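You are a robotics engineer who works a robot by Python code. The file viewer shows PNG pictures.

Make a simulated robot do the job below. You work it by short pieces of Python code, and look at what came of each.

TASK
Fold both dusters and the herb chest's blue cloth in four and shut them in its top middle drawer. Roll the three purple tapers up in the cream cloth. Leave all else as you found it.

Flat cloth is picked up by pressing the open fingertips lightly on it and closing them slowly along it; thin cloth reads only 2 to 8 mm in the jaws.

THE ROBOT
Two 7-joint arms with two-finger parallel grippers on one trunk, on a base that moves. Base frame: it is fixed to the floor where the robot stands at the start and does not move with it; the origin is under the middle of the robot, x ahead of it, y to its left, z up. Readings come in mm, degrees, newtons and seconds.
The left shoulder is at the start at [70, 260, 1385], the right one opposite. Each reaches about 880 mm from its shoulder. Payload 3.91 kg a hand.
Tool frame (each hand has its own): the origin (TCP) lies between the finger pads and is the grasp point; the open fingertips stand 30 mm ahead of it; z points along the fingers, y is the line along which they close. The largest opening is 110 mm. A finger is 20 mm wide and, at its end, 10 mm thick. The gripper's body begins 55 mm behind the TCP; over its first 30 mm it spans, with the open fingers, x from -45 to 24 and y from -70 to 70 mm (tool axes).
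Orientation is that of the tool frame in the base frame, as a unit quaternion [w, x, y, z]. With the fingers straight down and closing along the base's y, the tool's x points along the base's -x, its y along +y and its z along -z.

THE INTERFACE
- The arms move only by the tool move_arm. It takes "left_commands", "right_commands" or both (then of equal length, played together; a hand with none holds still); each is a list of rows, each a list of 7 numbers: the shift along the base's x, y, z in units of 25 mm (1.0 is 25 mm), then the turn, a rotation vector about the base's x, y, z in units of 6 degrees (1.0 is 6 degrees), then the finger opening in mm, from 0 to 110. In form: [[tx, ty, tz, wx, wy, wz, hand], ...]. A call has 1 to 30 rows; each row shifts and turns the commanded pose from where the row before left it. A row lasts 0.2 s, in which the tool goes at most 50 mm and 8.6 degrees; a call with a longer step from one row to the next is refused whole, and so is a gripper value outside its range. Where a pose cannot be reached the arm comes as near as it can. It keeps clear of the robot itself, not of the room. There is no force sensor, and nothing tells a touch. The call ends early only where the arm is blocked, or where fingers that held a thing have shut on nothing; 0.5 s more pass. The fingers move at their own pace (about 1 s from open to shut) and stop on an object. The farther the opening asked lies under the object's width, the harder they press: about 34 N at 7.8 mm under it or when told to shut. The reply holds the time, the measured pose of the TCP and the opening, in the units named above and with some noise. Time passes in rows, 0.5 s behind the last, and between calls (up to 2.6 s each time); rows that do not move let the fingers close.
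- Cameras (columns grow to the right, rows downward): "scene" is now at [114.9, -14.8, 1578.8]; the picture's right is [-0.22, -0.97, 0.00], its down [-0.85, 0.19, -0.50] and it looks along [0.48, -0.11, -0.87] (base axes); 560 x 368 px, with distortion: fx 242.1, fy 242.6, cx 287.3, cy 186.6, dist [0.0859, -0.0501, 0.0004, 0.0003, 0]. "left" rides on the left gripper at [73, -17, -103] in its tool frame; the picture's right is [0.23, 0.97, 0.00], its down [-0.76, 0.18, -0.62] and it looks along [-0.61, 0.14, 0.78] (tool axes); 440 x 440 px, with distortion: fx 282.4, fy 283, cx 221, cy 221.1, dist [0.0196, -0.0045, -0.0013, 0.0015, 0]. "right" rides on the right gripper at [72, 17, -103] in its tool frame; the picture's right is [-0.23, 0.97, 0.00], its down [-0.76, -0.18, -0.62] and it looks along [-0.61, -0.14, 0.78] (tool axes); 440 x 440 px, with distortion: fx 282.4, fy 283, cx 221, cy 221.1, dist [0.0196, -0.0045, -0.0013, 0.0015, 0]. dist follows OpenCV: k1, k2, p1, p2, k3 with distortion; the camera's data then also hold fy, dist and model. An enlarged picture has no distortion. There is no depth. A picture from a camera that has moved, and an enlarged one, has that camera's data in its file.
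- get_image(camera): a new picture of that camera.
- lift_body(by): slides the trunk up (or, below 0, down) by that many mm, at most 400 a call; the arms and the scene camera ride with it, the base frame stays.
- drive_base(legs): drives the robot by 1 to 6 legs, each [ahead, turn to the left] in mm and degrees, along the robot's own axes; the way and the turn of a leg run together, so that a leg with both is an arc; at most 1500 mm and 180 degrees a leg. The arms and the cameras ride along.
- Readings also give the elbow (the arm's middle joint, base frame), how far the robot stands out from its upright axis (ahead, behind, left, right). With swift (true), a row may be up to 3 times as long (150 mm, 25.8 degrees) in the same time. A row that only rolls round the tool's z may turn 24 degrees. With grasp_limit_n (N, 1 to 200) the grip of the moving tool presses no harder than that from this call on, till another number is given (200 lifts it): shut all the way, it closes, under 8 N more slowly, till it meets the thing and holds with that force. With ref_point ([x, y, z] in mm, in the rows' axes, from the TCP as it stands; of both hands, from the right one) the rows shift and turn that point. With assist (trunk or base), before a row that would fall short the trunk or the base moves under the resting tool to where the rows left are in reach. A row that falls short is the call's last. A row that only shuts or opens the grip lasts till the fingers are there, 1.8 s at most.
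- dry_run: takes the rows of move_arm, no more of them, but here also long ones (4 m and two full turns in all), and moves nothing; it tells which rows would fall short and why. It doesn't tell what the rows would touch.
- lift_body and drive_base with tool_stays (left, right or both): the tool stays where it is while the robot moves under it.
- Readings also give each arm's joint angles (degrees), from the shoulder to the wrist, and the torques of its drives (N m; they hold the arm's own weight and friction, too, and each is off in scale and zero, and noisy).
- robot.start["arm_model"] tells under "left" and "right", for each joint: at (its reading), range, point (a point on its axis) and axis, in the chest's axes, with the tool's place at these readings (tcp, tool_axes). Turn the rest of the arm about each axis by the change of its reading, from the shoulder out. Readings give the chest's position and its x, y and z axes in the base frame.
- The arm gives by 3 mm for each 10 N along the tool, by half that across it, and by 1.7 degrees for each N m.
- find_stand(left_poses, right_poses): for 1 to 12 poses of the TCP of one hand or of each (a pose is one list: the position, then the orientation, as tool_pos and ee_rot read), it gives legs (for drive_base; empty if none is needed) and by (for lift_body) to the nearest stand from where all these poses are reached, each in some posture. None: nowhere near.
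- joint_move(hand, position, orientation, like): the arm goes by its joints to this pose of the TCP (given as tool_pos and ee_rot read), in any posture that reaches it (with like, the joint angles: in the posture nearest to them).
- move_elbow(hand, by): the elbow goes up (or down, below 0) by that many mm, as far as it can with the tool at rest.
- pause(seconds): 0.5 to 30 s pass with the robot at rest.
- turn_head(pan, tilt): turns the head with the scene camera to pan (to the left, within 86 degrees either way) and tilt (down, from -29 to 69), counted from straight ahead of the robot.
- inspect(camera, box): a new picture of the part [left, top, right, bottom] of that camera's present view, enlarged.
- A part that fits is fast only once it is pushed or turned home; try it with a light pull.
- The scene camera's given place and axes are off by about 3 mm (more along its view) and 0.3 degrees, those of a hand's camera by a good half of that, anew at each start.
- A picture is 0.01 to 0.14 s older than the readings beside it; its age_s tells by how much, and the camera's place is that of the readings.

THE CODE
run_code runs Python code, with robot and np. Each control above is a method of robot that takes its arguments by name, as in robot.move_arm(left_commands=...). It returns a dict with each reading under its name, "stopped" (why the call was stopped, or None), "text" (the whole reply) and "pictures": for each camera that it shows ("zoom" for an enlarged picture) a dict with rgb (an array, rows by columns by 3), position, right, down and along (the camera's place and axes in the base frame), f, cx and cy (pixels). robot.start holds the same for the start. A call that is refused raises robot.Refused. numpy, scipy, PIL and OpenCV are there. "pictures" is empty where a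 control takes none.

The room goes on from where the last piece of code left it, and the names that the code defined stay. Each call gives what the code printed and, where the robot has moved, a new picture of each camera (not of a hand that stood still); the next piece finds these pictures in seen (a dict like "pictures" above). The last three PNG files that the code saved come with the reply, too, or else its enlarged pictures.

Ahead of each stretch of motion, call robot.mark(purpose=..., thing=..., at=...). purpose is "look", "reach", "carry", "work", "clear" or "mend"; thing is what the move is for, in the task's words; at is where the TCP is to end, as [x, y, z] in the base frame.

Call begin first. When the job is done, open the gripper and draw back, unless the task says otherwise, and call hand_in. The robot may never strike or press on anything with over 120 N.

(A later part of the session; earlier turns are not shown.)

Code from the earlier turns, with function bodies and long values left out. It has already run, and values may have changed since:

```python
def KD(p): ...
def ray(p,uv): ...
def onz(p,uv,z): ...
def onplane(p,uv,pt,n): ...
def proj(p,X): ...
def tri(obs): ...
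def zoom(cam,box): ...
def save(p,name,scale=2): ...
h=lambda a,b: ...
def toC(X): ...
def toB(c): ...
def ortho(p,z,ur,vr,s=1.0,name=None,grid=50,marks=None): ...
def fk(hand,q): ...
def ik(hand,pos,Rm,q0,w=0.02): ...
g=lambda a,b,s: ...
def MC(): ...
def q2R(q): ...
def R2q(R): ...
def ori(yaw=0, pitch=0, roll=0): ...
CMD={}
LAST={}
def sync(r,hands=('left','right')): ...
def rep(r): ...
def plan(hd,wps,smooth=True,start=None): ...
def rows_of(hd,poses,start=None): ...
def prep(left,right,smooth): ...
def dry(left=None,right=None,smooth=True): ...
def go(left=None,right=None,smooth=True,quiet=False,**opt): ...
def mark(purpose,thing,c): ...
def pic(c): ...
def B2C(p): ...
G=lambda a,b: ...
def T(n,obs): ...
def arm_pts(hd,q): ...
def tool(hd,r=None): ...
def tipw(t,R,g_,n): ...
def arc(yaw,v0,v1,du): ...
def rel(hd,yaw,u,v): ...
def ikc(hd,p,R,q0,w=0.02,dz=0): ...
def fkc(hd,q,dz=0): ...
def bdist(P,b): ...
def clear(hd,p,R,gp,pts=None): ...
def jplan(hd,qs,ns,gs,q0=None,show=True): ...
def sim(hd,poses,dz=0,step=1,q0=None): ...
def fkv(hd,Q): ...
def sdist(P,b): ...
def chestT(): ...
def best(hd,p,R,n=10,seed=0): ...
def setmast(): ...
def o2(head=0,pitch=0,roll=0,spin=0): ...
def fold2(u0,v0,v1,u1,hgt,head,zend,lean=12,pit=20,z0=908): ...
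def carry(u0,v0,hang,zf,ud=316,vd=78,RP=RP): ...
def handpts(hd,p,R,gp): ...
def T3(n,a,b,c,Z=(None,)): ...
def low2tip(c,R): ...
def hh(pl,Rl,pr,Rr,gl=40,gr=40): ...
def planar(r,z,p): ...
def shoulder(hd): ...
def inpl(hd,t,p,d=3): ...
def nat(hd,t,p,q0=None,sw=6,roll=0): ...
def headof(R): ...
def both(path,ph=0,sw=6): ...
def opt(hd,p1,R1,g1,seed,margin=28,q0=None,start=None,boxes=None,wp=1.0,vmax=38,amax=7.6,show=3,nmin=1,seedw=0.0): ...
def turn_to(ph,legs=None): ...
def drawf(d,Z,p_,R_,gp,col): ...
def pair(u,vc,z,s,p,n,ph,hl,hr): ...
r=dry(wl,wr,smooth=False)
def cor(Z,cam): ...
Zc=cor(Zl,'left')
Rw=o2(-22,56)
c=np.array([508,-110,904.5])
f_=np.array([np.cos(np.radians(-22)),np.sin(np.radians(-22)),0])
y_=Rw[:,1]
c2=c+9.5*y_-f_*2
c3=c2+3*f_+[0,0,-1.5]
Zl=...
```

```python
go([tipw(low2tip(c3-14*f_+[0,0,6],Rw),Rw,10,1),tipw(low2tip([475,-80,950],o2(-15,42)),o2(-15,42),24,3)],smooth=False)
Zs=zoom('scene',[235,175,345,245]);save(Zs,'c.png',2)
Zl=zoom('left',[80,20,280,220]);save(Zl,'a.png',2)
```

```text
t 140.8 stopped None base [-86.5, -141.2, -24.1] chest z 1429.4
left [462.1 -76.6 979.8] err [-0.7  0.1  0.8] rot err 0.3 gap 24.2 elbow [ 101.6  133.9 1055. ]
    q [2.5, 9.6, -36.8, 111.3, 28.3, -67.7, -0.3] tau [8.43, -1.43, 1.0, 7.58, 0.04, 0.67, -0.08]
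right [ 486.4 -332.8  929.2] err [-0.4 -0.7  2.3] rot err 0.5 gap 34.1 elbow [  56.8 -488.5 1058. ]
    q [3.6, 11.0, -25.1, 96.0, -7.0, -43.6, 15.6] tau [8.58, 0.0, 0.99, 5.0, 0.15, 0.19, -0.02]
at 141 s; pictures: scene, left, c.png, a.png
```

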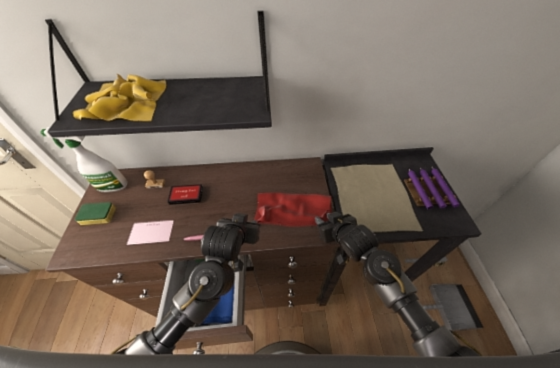

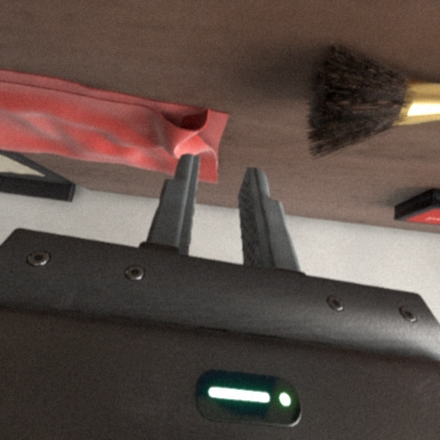

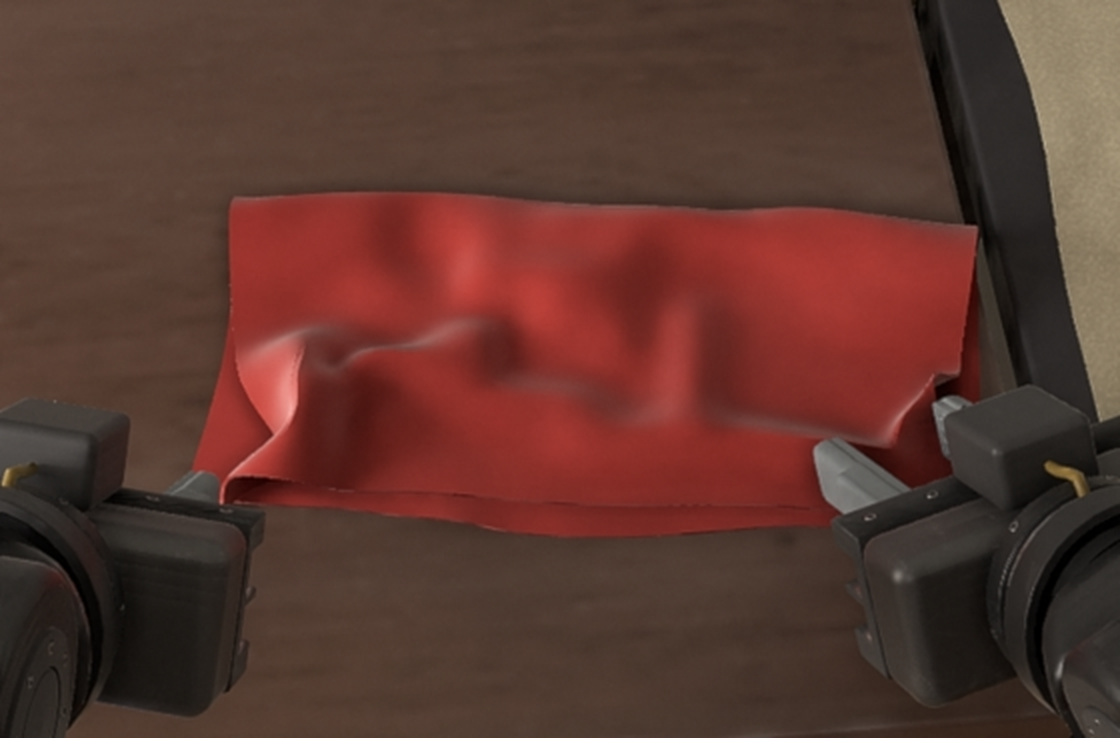

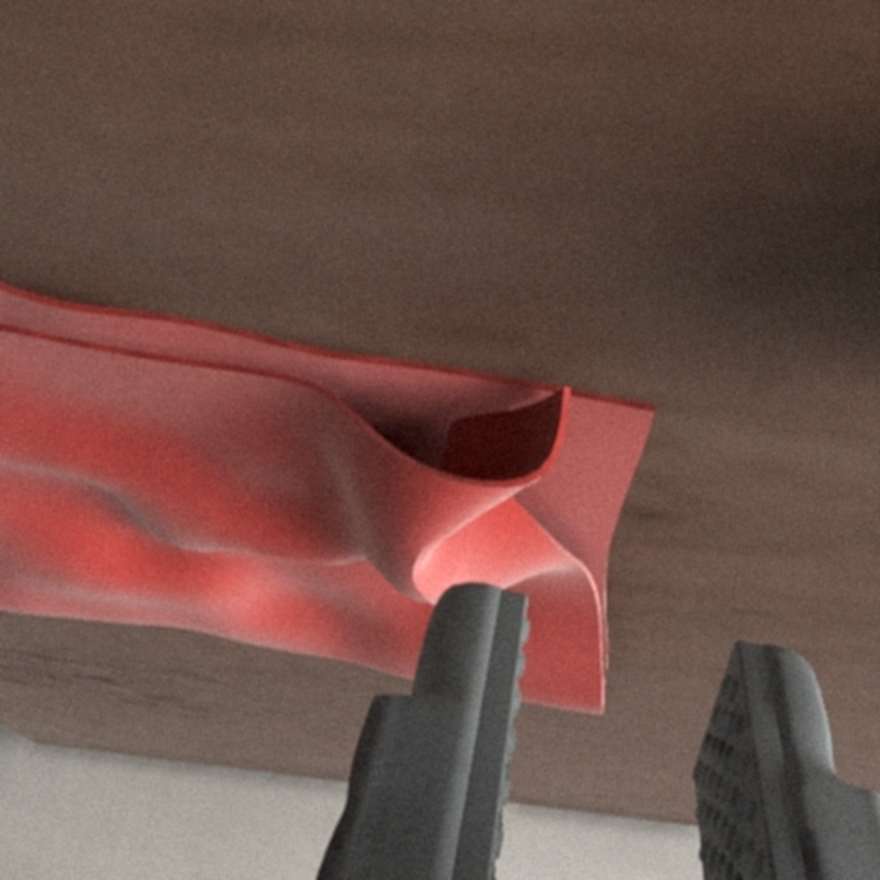

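```python
print([toC(onz(Zs,h(*uv),z)) for uv,z in [((230,199),907),((976,228),907),((979,380),903),((960,380),905),((890,443),912),((935,375),912)]])
HD=-9
def fold2(c0,c1,hgt,head,pit,zend,lean=10,pit2=None):
    pit2=pit2 or pit
    pts=[(0.06,0.40,.15,2),(0.22,0.82,.35,2),(0.48,1.0,.6,2),(0.74,0.86,.8,2),(0.92,0.52,.95,2)];w=[]
    for s,k,a,n in pts:
        R=o2(head,pit+(pit2-pit)*a,-lean*a);c=np.array(c0)+(np.array(c1)-c0)*s;c[2]=905+hgt*k;w.append(tipw(low2tip(c,R),R,None,n))
    R=o2(head,pit2,-lean);return w+[tipw(low2tip([c1[0],c1[1],zend],R),R,None,2)]
e_=np.array([np.sin(np.radians(9)),np.cos(np.radians(9)),0])
c0=np.array([529,-359.,902])+e_*24
for pit in (32,40):
    RF=o2(HD,pit)
    w0=[(CMD['right'][0]+[-3,0,18],None,None,1),tipw(low2tip(c0+[0,0,25],RF),RF,36,4)]
    c1=np.array([566,-97.,902])-e_*38
    Rs=o2(HD,pit+4,-8)
    W=w0+[tipw(low2tip(c0+e_*14,RF),RF,None,2)]+fold2(c0+e_*14,c1,58,HD,pit,916)+[tipw(low2tip(c1+e_*58+[0,0,12],Rs),Rs,None,4)]
    print(pit);dry([([400,50,990],o2(-8,25),44,5)],W);sim('right',plan('right',W),step=6)
```

```text
[array([ 632.5, -106.8,  907. ]), array([ 596.3, -375.4,  907. ]), array([ 534.8, -364.8,  903. ]), array([ 534.2, -357.7,  905. ]), array([ 507.3, -327.6,  912. ]), array([ 532.6, -347.8,  912. ])]
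32
left_commands 23 max step 28.4 mm 3.7 deg
right_commands 23 max step 26.9 mm 7.9 deg
right hand would fall short: row 21, 22, 23 (row 21: the arm would meet the robot's body; short by 6.0 mm and 0.0 degrees; no clear posture reaches the last pose from here; with assist the robot looks for a place from which the rows are in reach)
1 [ 483.8 -332.1  944.9] q [  3.5  11.2 -24.6  99.3  -8.4 -47.2  16.7] e0 elb [  56.6 -490.4 1058.3] chest 16
7 [ 527.6 -320.3  932.7] q [ 19.3   4.7 -40.2  84.8  20.9 -72.5  23.7] e0 elb [ 157.2 -449.  1080.1] chest 0
13 [ 540.2 -227.4  993.6] q [ 34.3  -0.2 -62.2  80.1  30.  -87.5  32.3] e0 elb [ 237.6 -416.1 1125.2] chest 58
19 [ 553.6 -128.1  946.3] q [ 43.  -14.5 -68.6  50.4  -6.8 -77.7  73.3] e0 elb [ 274.  -325.1 1174.9] chest 9
23 [560.4 -71.6 943.9] q [ 44.7 -14.5 -76.3  52.7 -10.5 -73.8  84.8] e34 elb [ 278.6 -324.3 1180. ] chest 8
40
left_commands 23 max step 28.4 mm 3.7 deg
right_commands 23 max step 26.8 mm 7.0 deg
right hand would fall short: row 22, 23 (row 22: the arm would meet the robot's body; short by 8.0 mm and 1.0 degrees; the last pose is in reach with the trunk moved by -100.0 mm; with assist the robot looks for a place from which the rows are in reach)
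1 [ 483.8 -332.1  944.9] q [  3.5  11.2 -24.6  99.3  -8.4 -47.2  16.7] e0 elb [  56.6 -490.4 1058.3] chest 16
7 [ 523.5 -319.6  931.4] q [ 16.1   3.9 -43.1  85.5  34.7 -62.7  13.4] e0 elb [ 137.1 -441.2 1071.9] chest 0
13 [ 536.  -226.9  992.2] q [ 33.1  -2.3 -69.9  77.8  60.  -79.   10.4] e0 elb [ 228.9 -399.9 1119.9] chest 58
19 [ 549.4 -127.7  945. ] q [ 39.1 -14.5 -77.   52.   24.1 -74.7  51.6] e0 elb [ 252.7 -321.9 1155.8] chest 9
23 [556.3 -71.2 942.2] q [ 45.9 -14.5 -86.8  52.8  -2.4 -73.2  86.4] e28 elb [ 279.7 -323.5 1181.6] chest 8
at 141 s; pictures: scene
```

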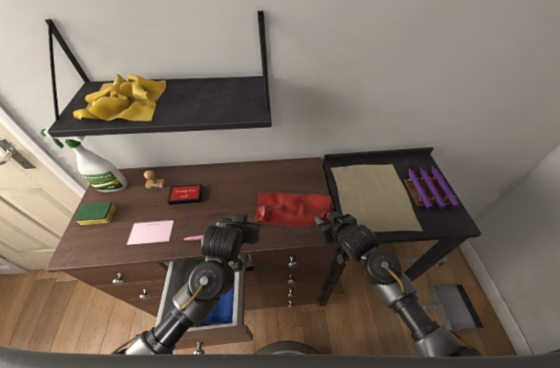

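```python
pit=24;RF=o2(HD,pit)
mark('reach','red duster',low2tip(c0,RF))
go([([415,-20,990],o2(-18,30),44,3)],[(CMD['right'][0]+[-3,0,14],None,None,1),(CMD['right'][0]+[22,-45,45],o2(2,40),36,2)],quiet=True)
r=turn_to(6)
W0=[tipw(low2tip(c0+[0,0,28],RF),RF,36,5)]
Rs=o2(HD,pit+6,-8)
W=W0+[tipw(low2tip(c0+e_*14,RF),RF,None,2)]+fold2(c0+e_*14,c1,58,HD,pit,916)+[tipw(low2tip(c1+e_*58+[0,0,12],Rs),Rs,None,4)]
dry(None,W);sim('right',plan('right',W),step=5)
r=dry(None,W0)
if 'every' in r['text']:
    go(None,W0)
    Zr=zoom('right',[20,0,420,400]);save(Zr,'a.png',2)
```

```text
Traceback (most recent call last):
  File "code91", line 4, in <module>
    go([([415,-20,990],o2(-18,30),44,3)],[(CMD['right'][0]+[-3,0,14],None,None,1),(CMD['right'][0]+[22,-45,45],o2(2,40),36,2)],quiet=True)
    ~~^^^^^^^^^^^^^^^^^^^^^^^^^^^^^^^^^^^^^^^^^^^^^^^^^^^^^^^^^^^^^^^^^^^^^^^^^^^^^^^^^^^^^^^^^^^^^^^^^^^^^^^^^^^^^^^^^^^^^^^^^^^^^^^^^^^^
  File "code9", line 61, in go
    r=robot.move_arm(**kw,**opt)
Refused: row 2 steps farther than a row can; nothing moved
at 141 s; pictures: scene
```

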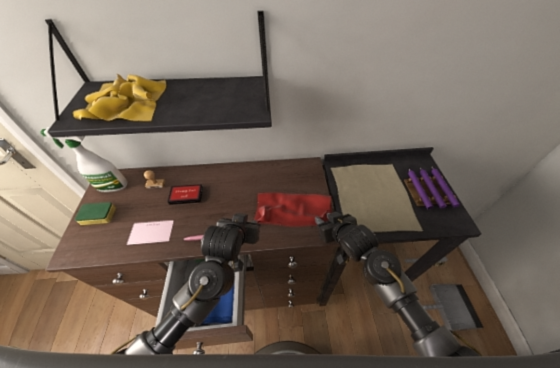

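```python
W0=[(CMD['right'][0]+[-3,0,16],None,None,1),tipw(low2tip(c0+[0,0,30],RF),RF,36,5)]
wl=[([425,-55,1005],o2(-18,30),44,6)]
r=dry(wl,W0)
if 'every' in r['text']:
    go(wl,W0,quiet=True)
    r=robot.drive_base(legs=[[0,11]],tool_stays='right');sync(r);setmast();rep(r)
    Rs=o2(HD,pit+6,-8)
    W=[tipw(low2tip(c0+e_*14,RF),RF,None,2)]+fold2(c0+e_*14,c1,58,HD,pit,916)+[tipw(low2tip(c1+e_*58+[0,0,12],Rs),Rs,None,4)]
    dry(None,W);sim('right',plan('right',W),step=5)
    Zr=zoom('right',[20,0,420,400]);save(Zr,'a.png',2)
```

```text
left_commands 6 max step 8.5 mm 2.1 deg
right_commands 6 max step 17.2 mm 7.3 deg
every row is in reach
t 145.0 stopped None base [-81.9, -137.8, -13.0] chest z 1429.4
left [ 395.7   31.4 1005.9] err [0. 0. 0.] rot err 0.0 gap 44.3 elbow [  52.   175.9 1059. ]
    q [4.4, 12.7, -37.1, 120.6, 29.5, -89.1, -2.6] tau [7.73, -1.48, 1.9, 7.49, -0.04, 0.43, -0.07]
right [ 529.9 -334.6  964.3] err [0. 0. 0.] rot err 0.0 gap 34.1 elbow [ 180.3 -450.8 1071. ]
    q [13.2, 9.5, -21.6, 98.8, 13.7, -88.2, 23.1] tau [13.88, 0.21, 1.26, 6.45, 0.13, 0.47, 0.0]
right_commands 18 max step 26.9 mm 1.6 deg
every row is in reach
1 [ 531.  -327.6  941.5] q [ 12.9   8.9 -22.7  94.9  14.  -84.2  23.9] e0 elb [ 177.7 -445.9 1069.8] chest 8
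6 [ 537.7 -278.   984. ] q [ 22.2  11.  -37.5  95.5  16.9 -94.3  33.2] e0 elb [ 230.4 -447.3 1091.5] chest 49
11 [ 553.8 -158.7  977.1] q [ 34.5  -0.6 -52.9  74.9  17.5 -94.4  44.2] e0 elb [ 286.6 -358.7 1128.4] chest 40
16 [ 560.5 -104.8  945.2] q [ 37.2  -8.4 -57.5  58.6  18.3 -84.5  48.7] e0 elb [ 288.7 -305.2 1144.5] chest 8
18 [563.5 -72.  944.7] q [ 39.1 -12.8 -60.4  51.4  19.1 -79.9  51.6] e0 elb [ 289.3 -276.4 1157.4] chest 8
at 145 s; pictures: scene, right, left, a.png
```

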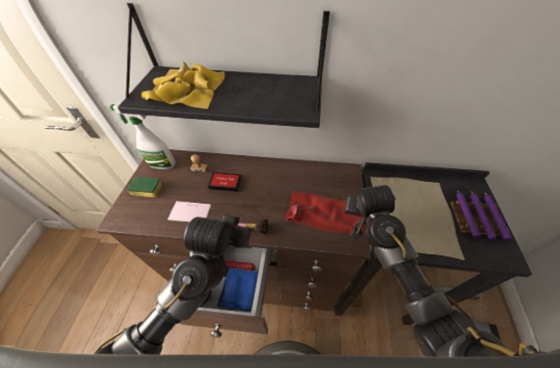

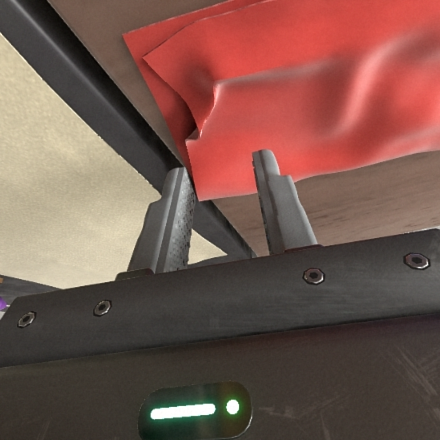

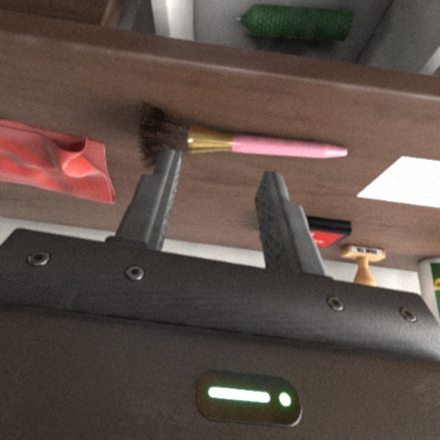

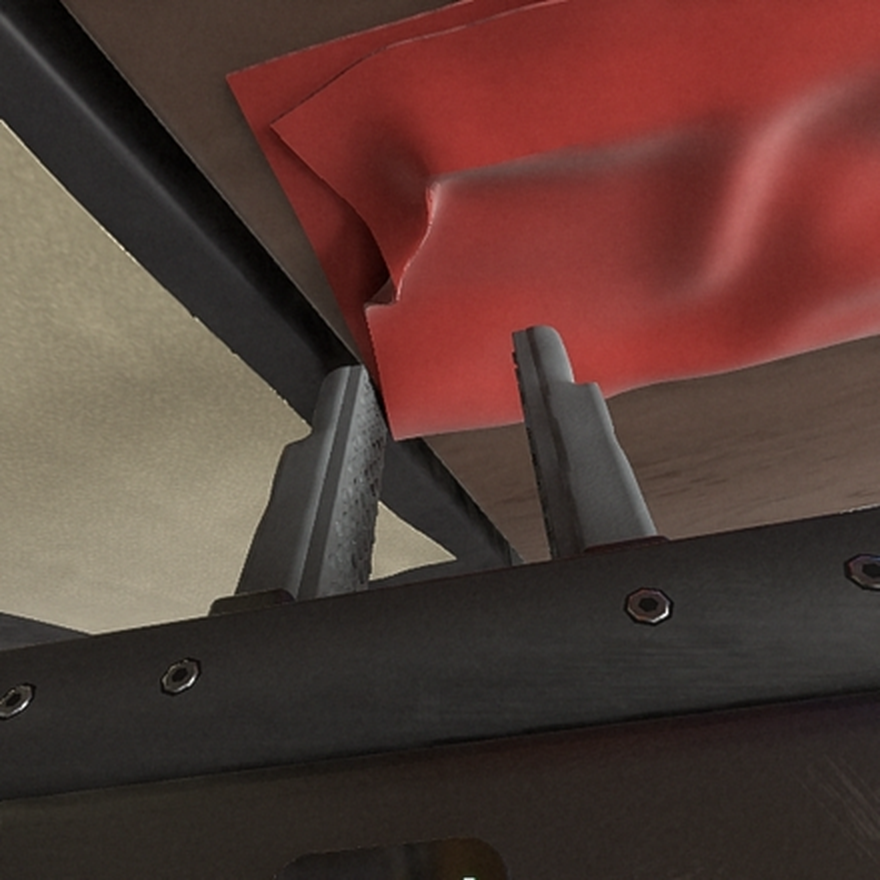

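```python
Zc=cor(Zr,'right')
for n,uv,z in [('lower FR',(227,76),904),('upper FR',(272,125),905),('upper edge',(345,200),906),('upper edge',(388,278),908),('pleat end',(367,306),912),('pleat knee',(432,185),914),('lower edge',(350,320),904),('BR',(393,438),908),('fold',(700,377),909)]:
    print(n,toC(onz(Zc,h(*uv),z)))
T('pleat knee',[(Zr,h(432,185)),(Zs,h(890,444))]);T('pleat end',[(Zr,h(367,306)),(Zs,h(960,374))])
ortho(Zc,906,(440,620),(-390,-250),5,'a.png',grid=20);
```

```text
lower FR [ 477.8 -352.4  904. ]
upper FR [ 488.5 -349.9  905. ]
upper edge [ 508.7 -344.8  906. ]
upper edge [ 531.6 -345.3  908. ]
pleat end [ 534.2 -352.7  912. ]
pleat knee [ 507.8 -324.3  914. ]
lower edge [ 544.3 -362.8  904. ]
BR [ 599.6 -375.7  908. ]
fold [ 614.3 -271.3  909. ]
pleat knee [ 491.6 -320.9  937.7] [1.1, 1.1]
pleat end [ 533.2 -354.5  912.3] [2.1, 2.1]
at 145 s; pictures: a.png
```

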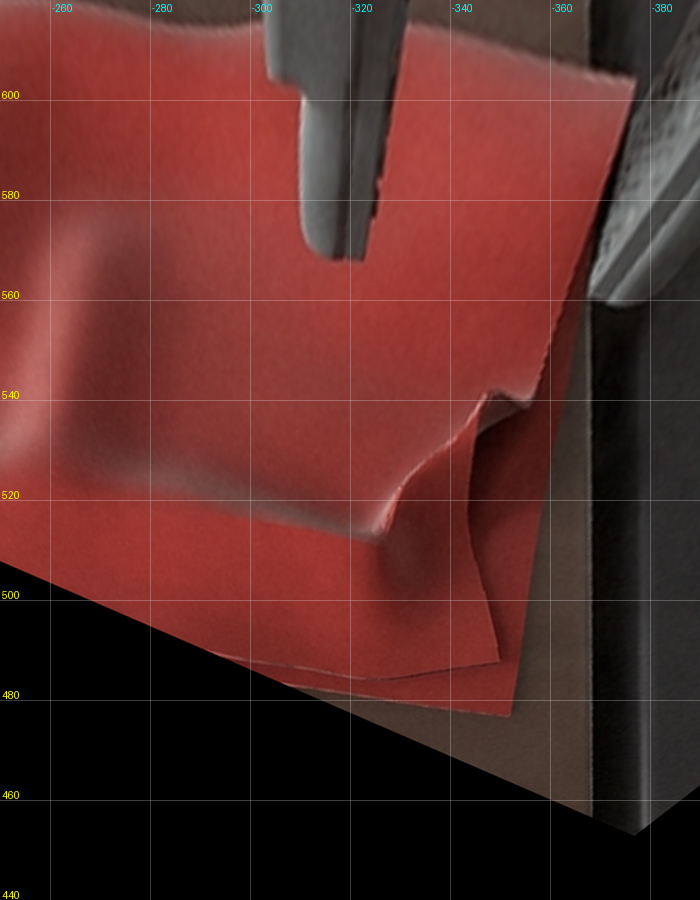

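```python
RF=o2(HD,pit);c0=np.array([545,-332.,900.0])
go(right=[tipw(low2tip(c0+[0,0,9],RF),RF,37,2),tipw(low2tip(c0,RF),RF,37,2)])
mark('work','red duster',low2tip(c0,RF))
go(right=[tipw(low2tip(c0+e_*13,RF),RF,5,8),(None,None,0,1)],smooth=False)
Zr=zoom('right',[60,0,380,320]);save(Zr,'a.png',2)
```

```text
t 146.5 stopped None base [-81.9, -137.8, -13.0] chest z 1429.5
left [ 395.2   31.3 1005.9] err [-0.5 -0.1  0. ] rot err 0.0 gap 44.3 elbow [  52.   175.9 1059. ]
    q [4.3, 12.6, -37.0, 120.6, 29.5, -89.1, -2.6] tau [8.14, -1.02, 1.59, 7.39, -0.09, 0.37, -0.01]
right [ 542.2 -331.5  933.8] err [ 0.2 -0.   2.3] rot err 0.1 gap 34.1 elbow [ 182.7 -439.4 1071. ]
    q [13.8, 7.8, -20.8, 91.6, 13.1, -81.9, 22.6] tau [11.62, -0.52, 1.51, 5.24, -0.03, 0.39, -0.05]
t 149.0 stopped None base [-81.9, -137.8, -13.0] chest z 1429.4
left [ 395.3   31.2 1006. ] err [-0.4 -0.1  0.1] rot err 0.0 gap 44.3 elbow [  52.   175.9 1059. ]
    q [4.3, 12.7, -37.1, 120.6, 29.5, -89.1, -2.6] tau [8.04, -1.19, 1.61, 7.26, -0.1, 0.42, -0.03]
right [ 544.7 -318.6  933.7] err [0.7 0.1 2.2] rot err 0.3 gap 2.2 elbow [ 188.9 -436.1 1073. ]
    q [14.9, 7.7, -23.4, 90.5, 14.3, -81.8, 24.0] tau [12.4, -0.82, 0.95, 5.35, 0.0, 0.29, -0.01]
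at 149 s; pictures: scene, right, a.png
```

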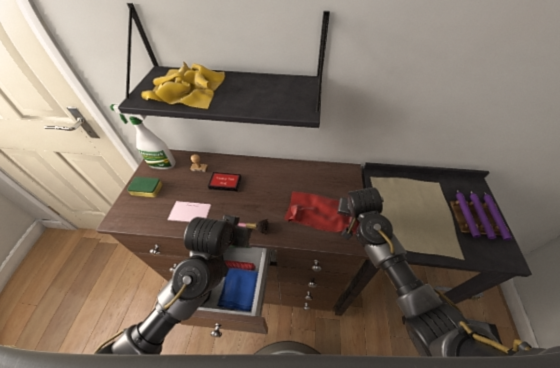

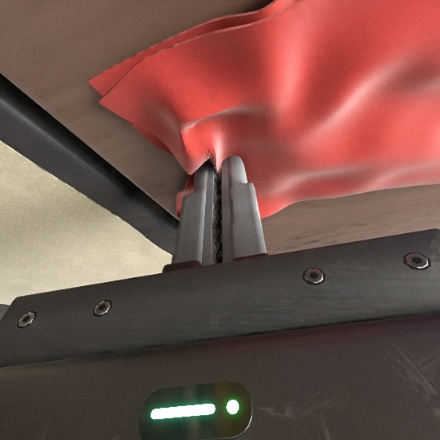

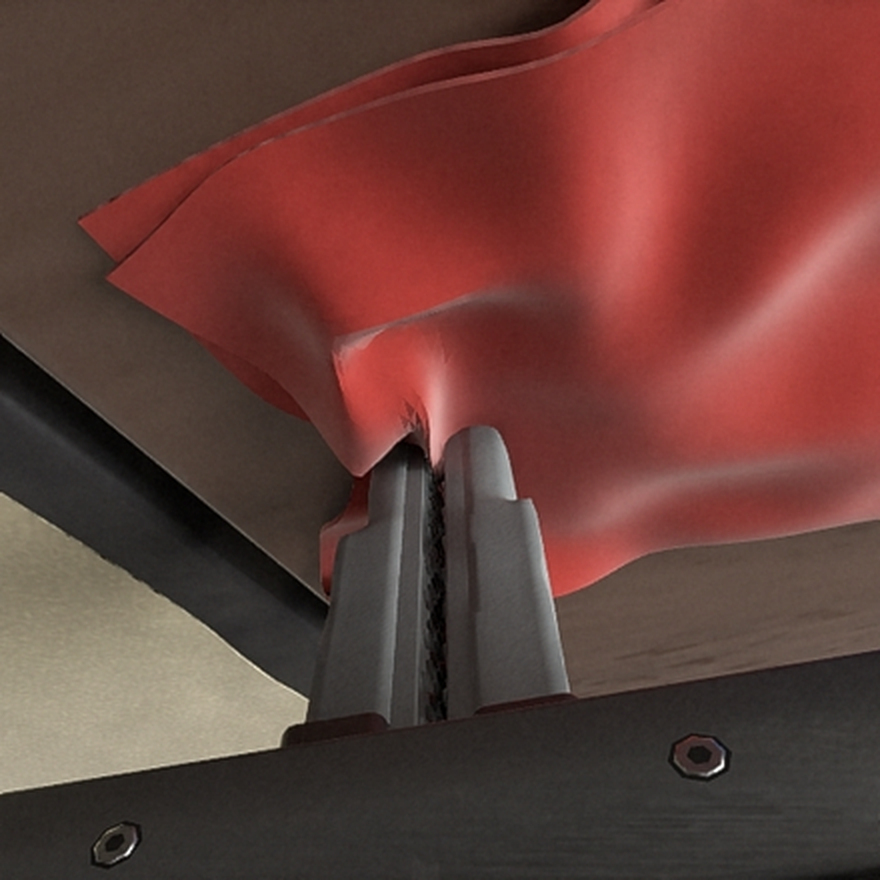

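```python
go(right=[tipw(low2tip(c0+e_*14+[0,0,30],RF),RF,None,3)])
Zr=zoom('right',[20,0,420,400]);save(Zr,'a.png',2)
Zs=zoom('scene',[275,175,385,250]);save(Zs,'c.png',2)
```

```text
t 150.1 stopped None base [-81.9, -137.8, -13.0] chest z 1429.4
left [ 395.9   31.3 1005.9] err [ 0.2 -0.   0. ] rot err 0.0 gap 44.3 elbow [  52.   175.9 1059. ]
    q [4.4, 12.7, -37.1, 120.6, 29.5, -89.1, -2.6] tau [7.91, -0.7, 1.62, 7.23, -0.08, 0.41, -0.03]
right [ 545.1 -318.2  961.4] err [ 0.9 -0.6 -0.1] rot err 0.3 gap 2.2 elbow [ 196.  -441.1 1076. ]
    q [16.0, 8.5, -23.9, 94.7, 14.7, -86.9, 24.1] tau [14.64, -0.5, 1.44, 6.45, 0.16, 0.53, 0.02]
at 150 s; pictures: scene, right, a.png, c.png
```

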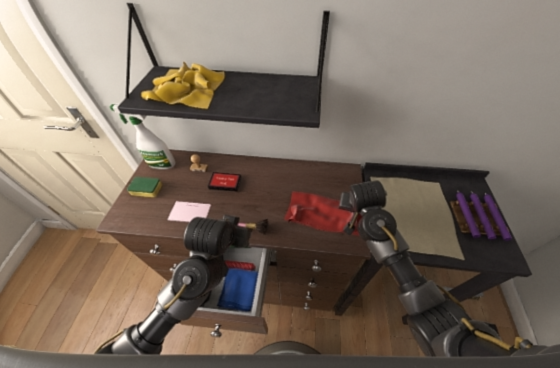

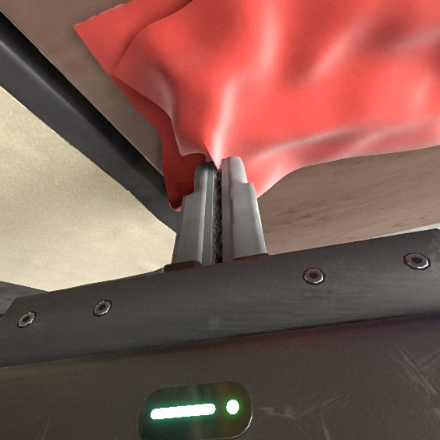

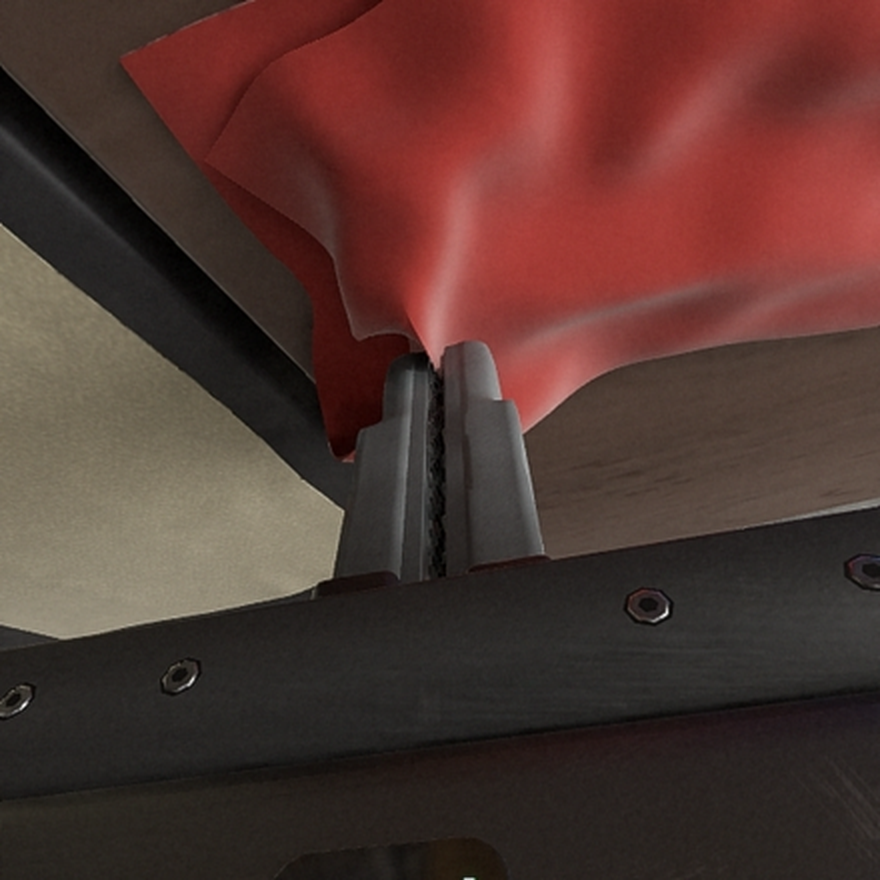

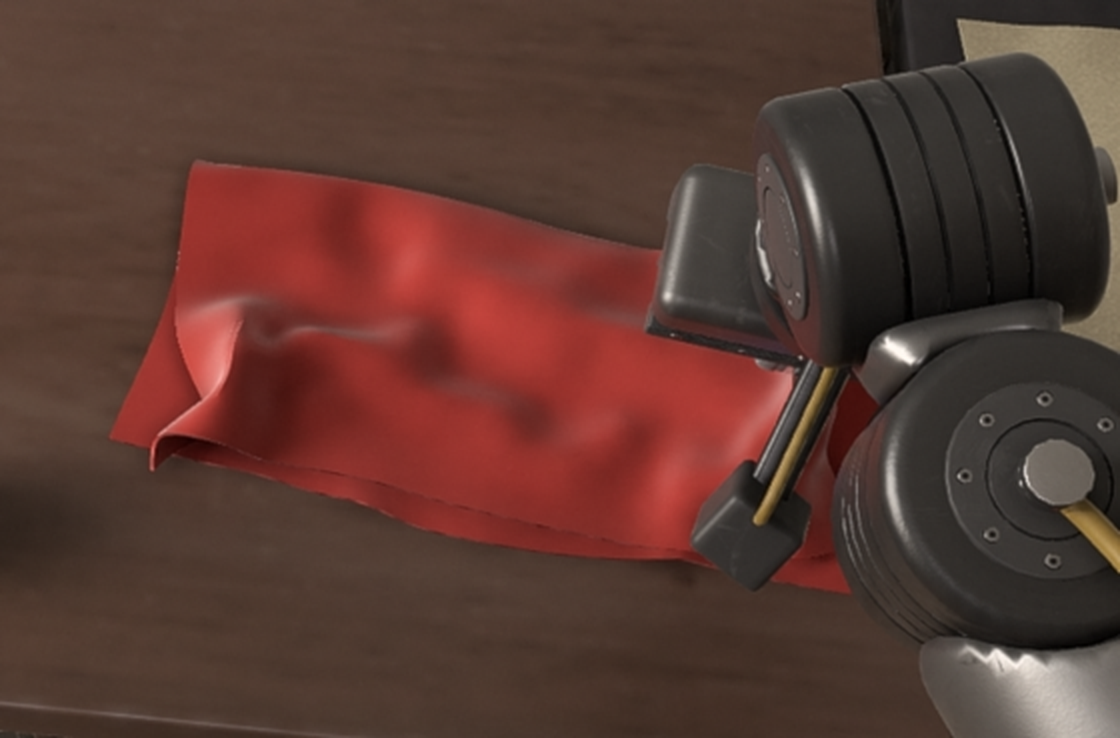

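```python
n_=np.array([e_[1],-e_[0],0])
c=c0+e_*9-n_*9;c[2]=901.5
mark('mend','red duster',low2tip(c,RF))
go(right=[tipw(low2tip(c+[0,0,12],RF),RF,None,2),tipw(low2tip(c,RF),RF,None,2),tipw(low2tip(c-e_*3,RF),RF,8,1),tipw(low2tip(c-e_*12,RF),RF,34,5),tipw(low2tip(c-e_*12+[0,0,10],RF),RF,38,1),tipw(low2tip(c-e_*4+[0,0,26],RF),RF,56,2)],smooth=False)
Zr=zoom('right',[20,0,420,400]);save(Zr,'a.png',2)
ortho(cor(Zr,'right'),905,(440,620),(-390,-250),5,'b.png',grid=20);
```

```text
t 153.2 stopped None base [-81.9, -137.8, -13.0] chest z 1429.4
left [ 395.9   31.2 1005.9] err [ 0.2 -0.2  0. ] rot err 0.0 gap 44.3 elbow [  52.   175.9 1059. ]
    q [4.3, 12.7, -37.1, 120.6, 29.5, -89.1, -2.6] tau [8.03, -0.93, 1.66, 7.23, -0.09, 0.4, -0.02]
right [ 534.5 -325.8  959. ] err [ 0.6 -0.7  0. ] rot err 0.1 gap 56.1 elbow [ 185.3 -446.9 1073. ]
    q [14.2, 9.2, -23.3, 96.8, 14.5, -87.2, 23.8] tau [13.34, 0.52, 1.41, 6.85, 0.24, 0.41, 0.01]
at 153 s; pictures: scene, right, a.png, b.png
```

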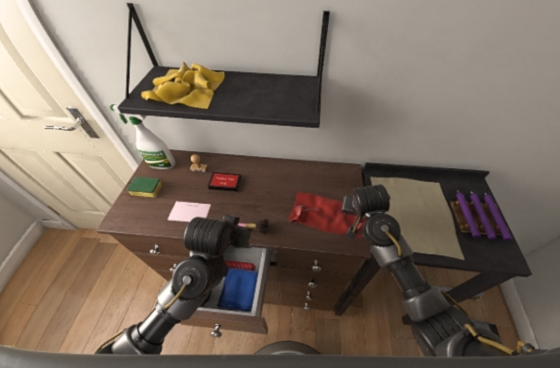

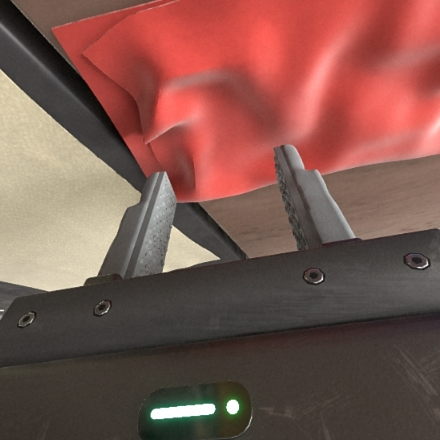

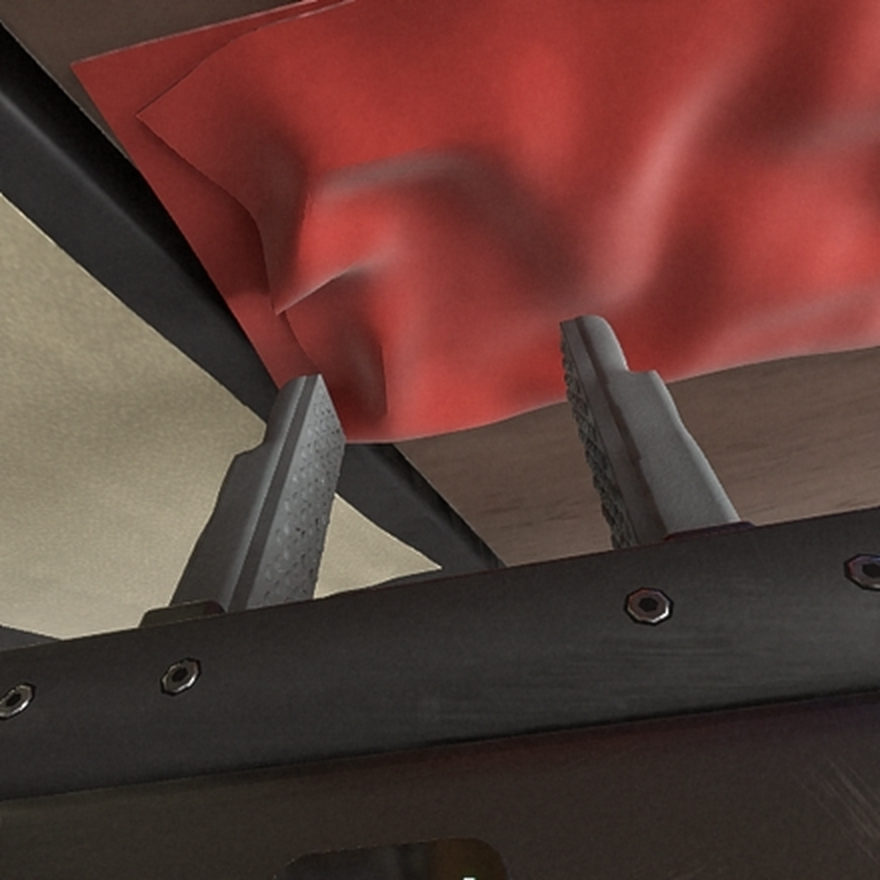

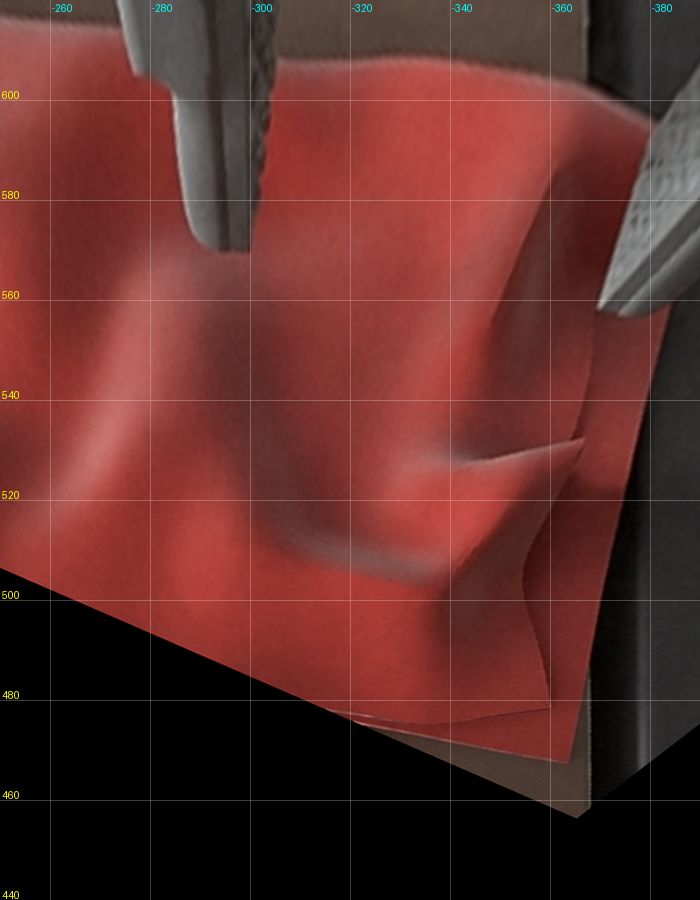

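```python
pit=12;RF=o2(-10,pit);c0=np.array([538,-333.,899.3]);e_=RF[:,1].copy();n_=np.array([e_[1],-e_[0],0])
go(right=[tipw(low2tip(c0+[0,0,14],RF),RF,56,2),tipw(low2tip(c0,RF),RF,56,2)])
mark('work','red duster',low2tip(c0,RF))
go(right=[tipw(low2tip(c0+e_*16,RF),RF,6,10),(None,None,0,1)],smooth=False)
Zr=zoom('right',[60,0,380,320]);save(Zr,'a.png',2)
```

```text
t 154.4 stopped None base [-81.9, -137.8, -13.0] chest z 1429.6
left [ 395.1   31.5 1006.1] err [-0.6  0.1  0.2] rot err 0.1 gap 44.3 elbow [  52.   175.9 1059. ]
    q [4.3, 12.6, -37.1, 120.6, 29.5, -89.1, -2.6] tau [7.58, -1.5, 1.85, 7.02, -0.07, 0.5, -0.08]
right [ 541.4 -334.   933.6] err [-0.1 -0.4  2.9] rot err 0.3 gap 56.1 elbow [ 205.  -406.2 1078. ]
    q [17.6, 2.4, -11.9, 86.2, 11.0, -92.2, 16.4] tau [12.41, -0.89, -0.21, 4.39, 0.05, 0.22, 0.03]
t 156.9 stopped None base [-81.9, -137.8, -13.0] chest z 1429.4
left [ 395.1   31.2 1006.1] err [-0.6 -0.2  0.2] rot err 0.0 gap 44.3 elbow [  52.   175.9 1059. ]
    q [4.3, 12.7, -37.1, 120.6, 29.5, -89.1, -2.6] tau [8.16, -0.86, 1.57, 7.29, -0.09, 0.4, -0.02]
right [ 544.5 -318.8  933.6] err [ 0.2 -0.9  2.9] rot err 0.4 gap 9.9 elbow [ 210.6 -401.  1081. ]
    q [18.7, 2.0, -14.2, 84.8, 11.8, -91.9, 18.1] tau [12.0, -2.57, -0.01, 4.97, -0.21, 0.21, -0.04]
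at 157 s; pictures: scene, right, a.png
```

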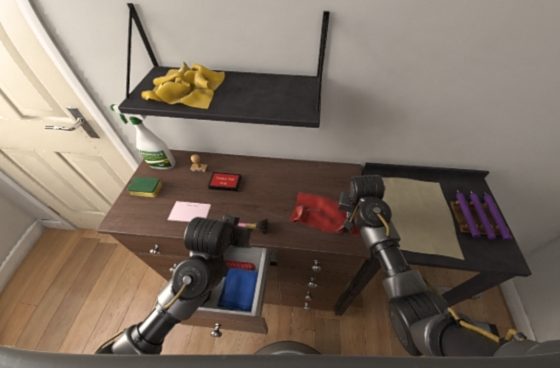

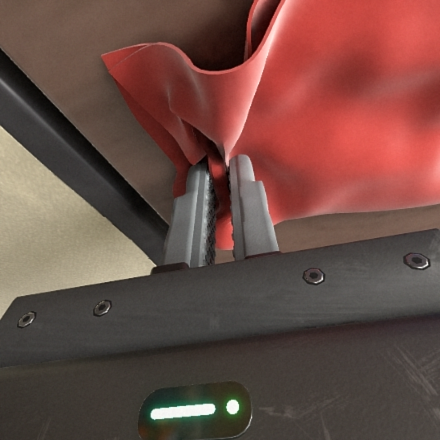

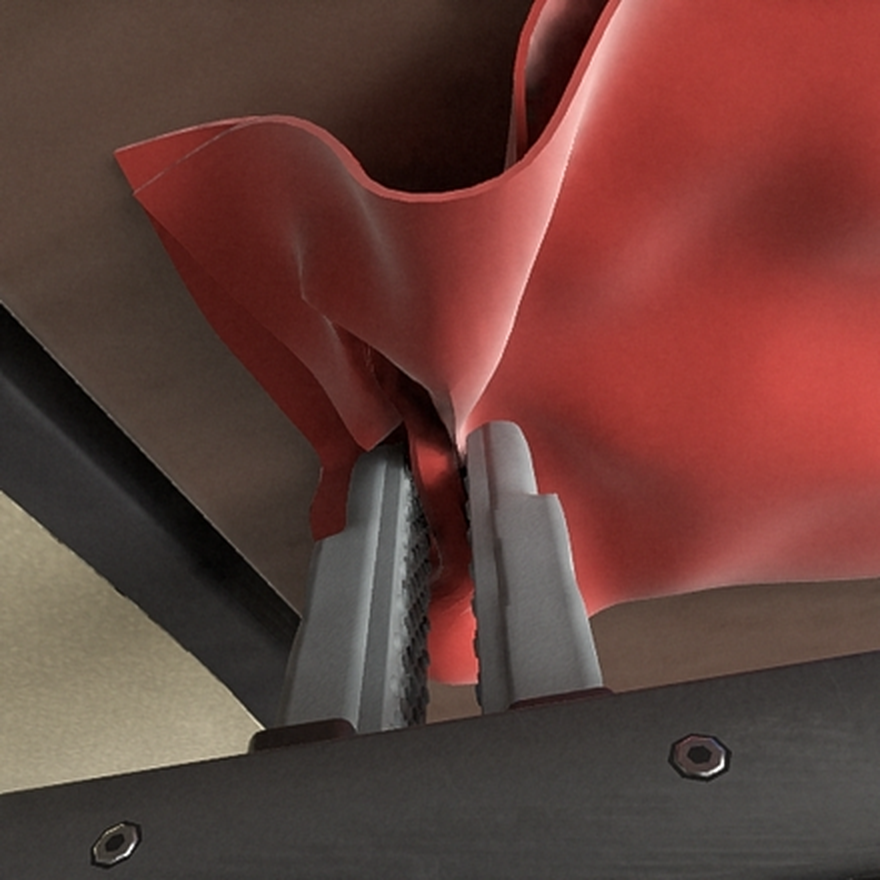

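```python
Zs=zoom('scene',[275,175,385,250]);save(Zs,'c.png',2)
ortho(Zs,905,(430,670),(-390,-60),3,'b.png',grid=20);
```

```text
at 157 s; pictures: c.png, b.png
```

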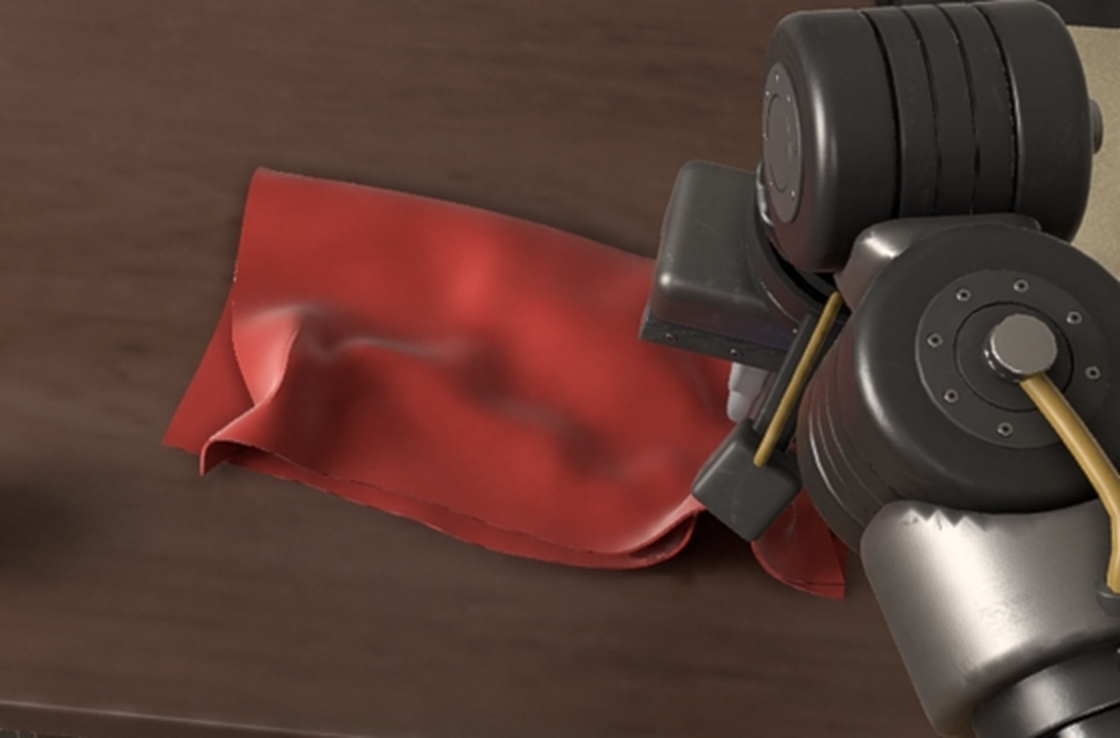

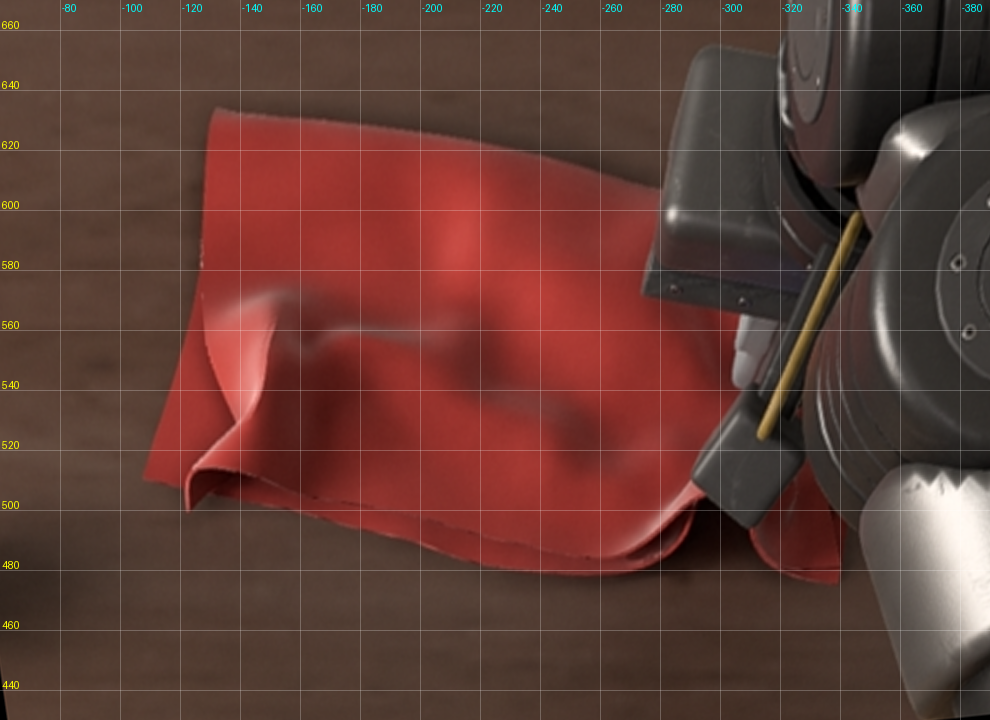

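```python
c1=np.array([565,-186.,0])
W=fold2(c0+e_*16,c1,52,-10,12,919,lean=14,pit2=14)
r=dry(None,W)
if 'every' in r['text']:
    mark('work','red duster',W[-1][0]);go(right=W)
    Zr=zoom('right',[20,0,420,400]);save(Zr,'a.png',2)
    Zs=zoom('scene',[275,175,385,250]);save(Zs,'c.png',2)
```

```text
right_commands 12 max step 19.6 mm 1.8 deg
every row is in reach
t 159.8 stopped None base [-81.9, -137.8, -13.0] chest z 1429.4
left [ 395.9   31.4 1005.8] err [ 0.2  0.1 -0.1] rot err 0.0 gap 44.3 elbow [  52.   175.9 1059. ]
    q [4.3, 12.7, -37.1, 120.6, 29.5, -89.1, -2.6] tau [7.61, -1.49, 1.83, 7.27, -0.07, 0.43, -0.06]
right [ 569.3 -179.6  950.3] err [ 0.6 -0.6  0.7] rot err 0.3 gap 9.6 elbow [ 296.6 -328.7 1143. ]
    q [36.7, -5.4, -43.3, 60.3, 13.9, -94.9, 39.0] tau [19.62, -6.17, 2.16, 6.27, 0.21, 0.23, -0.04]
at 160 s; pictures: scene, right, a.png, c.png
```

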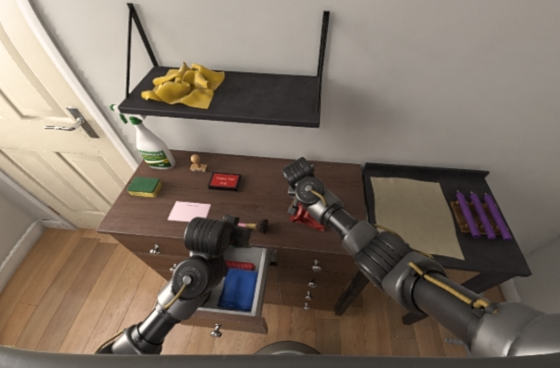

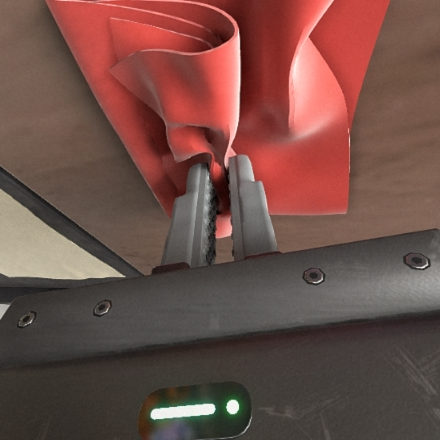

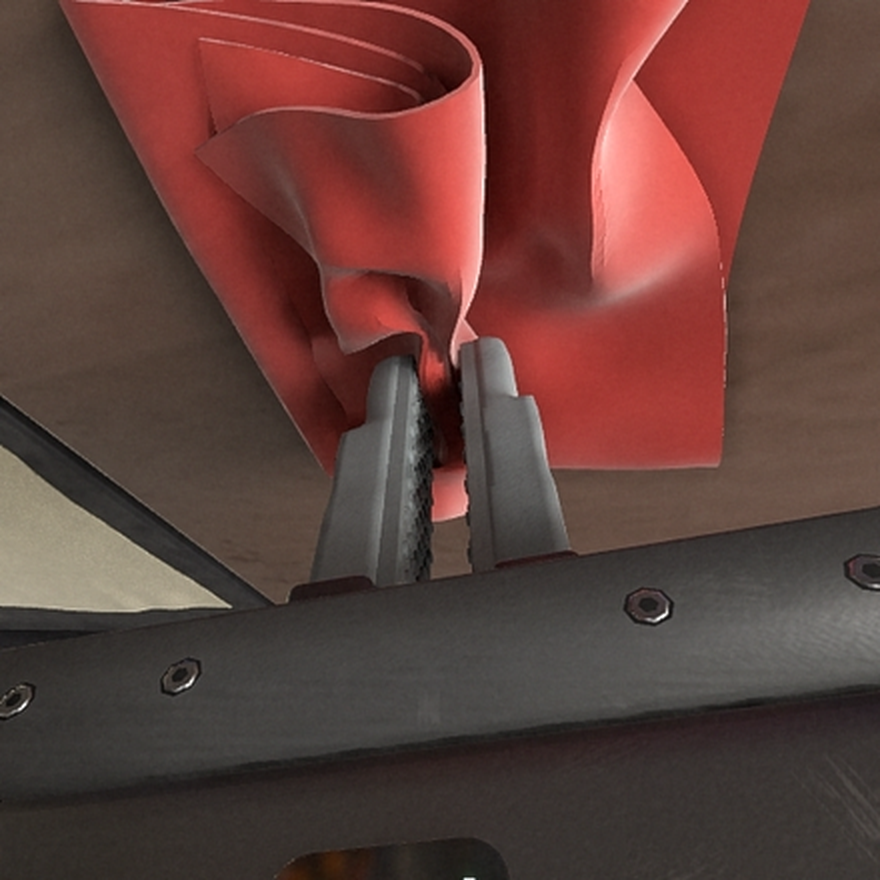

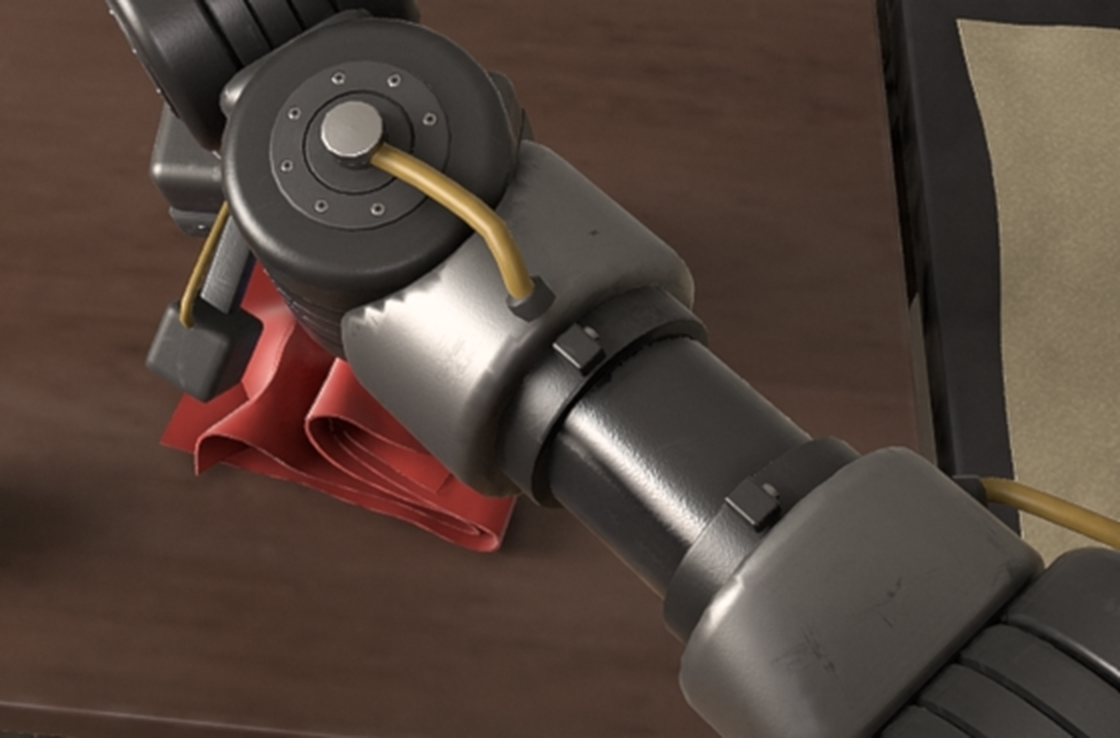

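```python
import inspect as _i
print(CMD)
S=pic('scene'); save(S,'s.png',2)
Rr=pic('right'); save(Rr,'r.png',2)
Ll=pic('left'); save(Ll,'l.png',2)
```

```text
{'left': [array([ 395.7,   31.4, 1005.9]), array([[-0.9,  0.1,  0.5],
       [ 0.1,  1. , -0.1],
       [-0.5, -0. , -0.9]]), np.float64(44.0)], 'right': [array([ 568.7, -178.9,  949.6]), array([[-1. ,  0.2,  0.2],
       [ 0.1,  1. , -0.3],
       [-0.2, -0.2, -0.9]]), np.float64(0.0)]}
at 160 s; pictures: s.png, r.png, l.png
```

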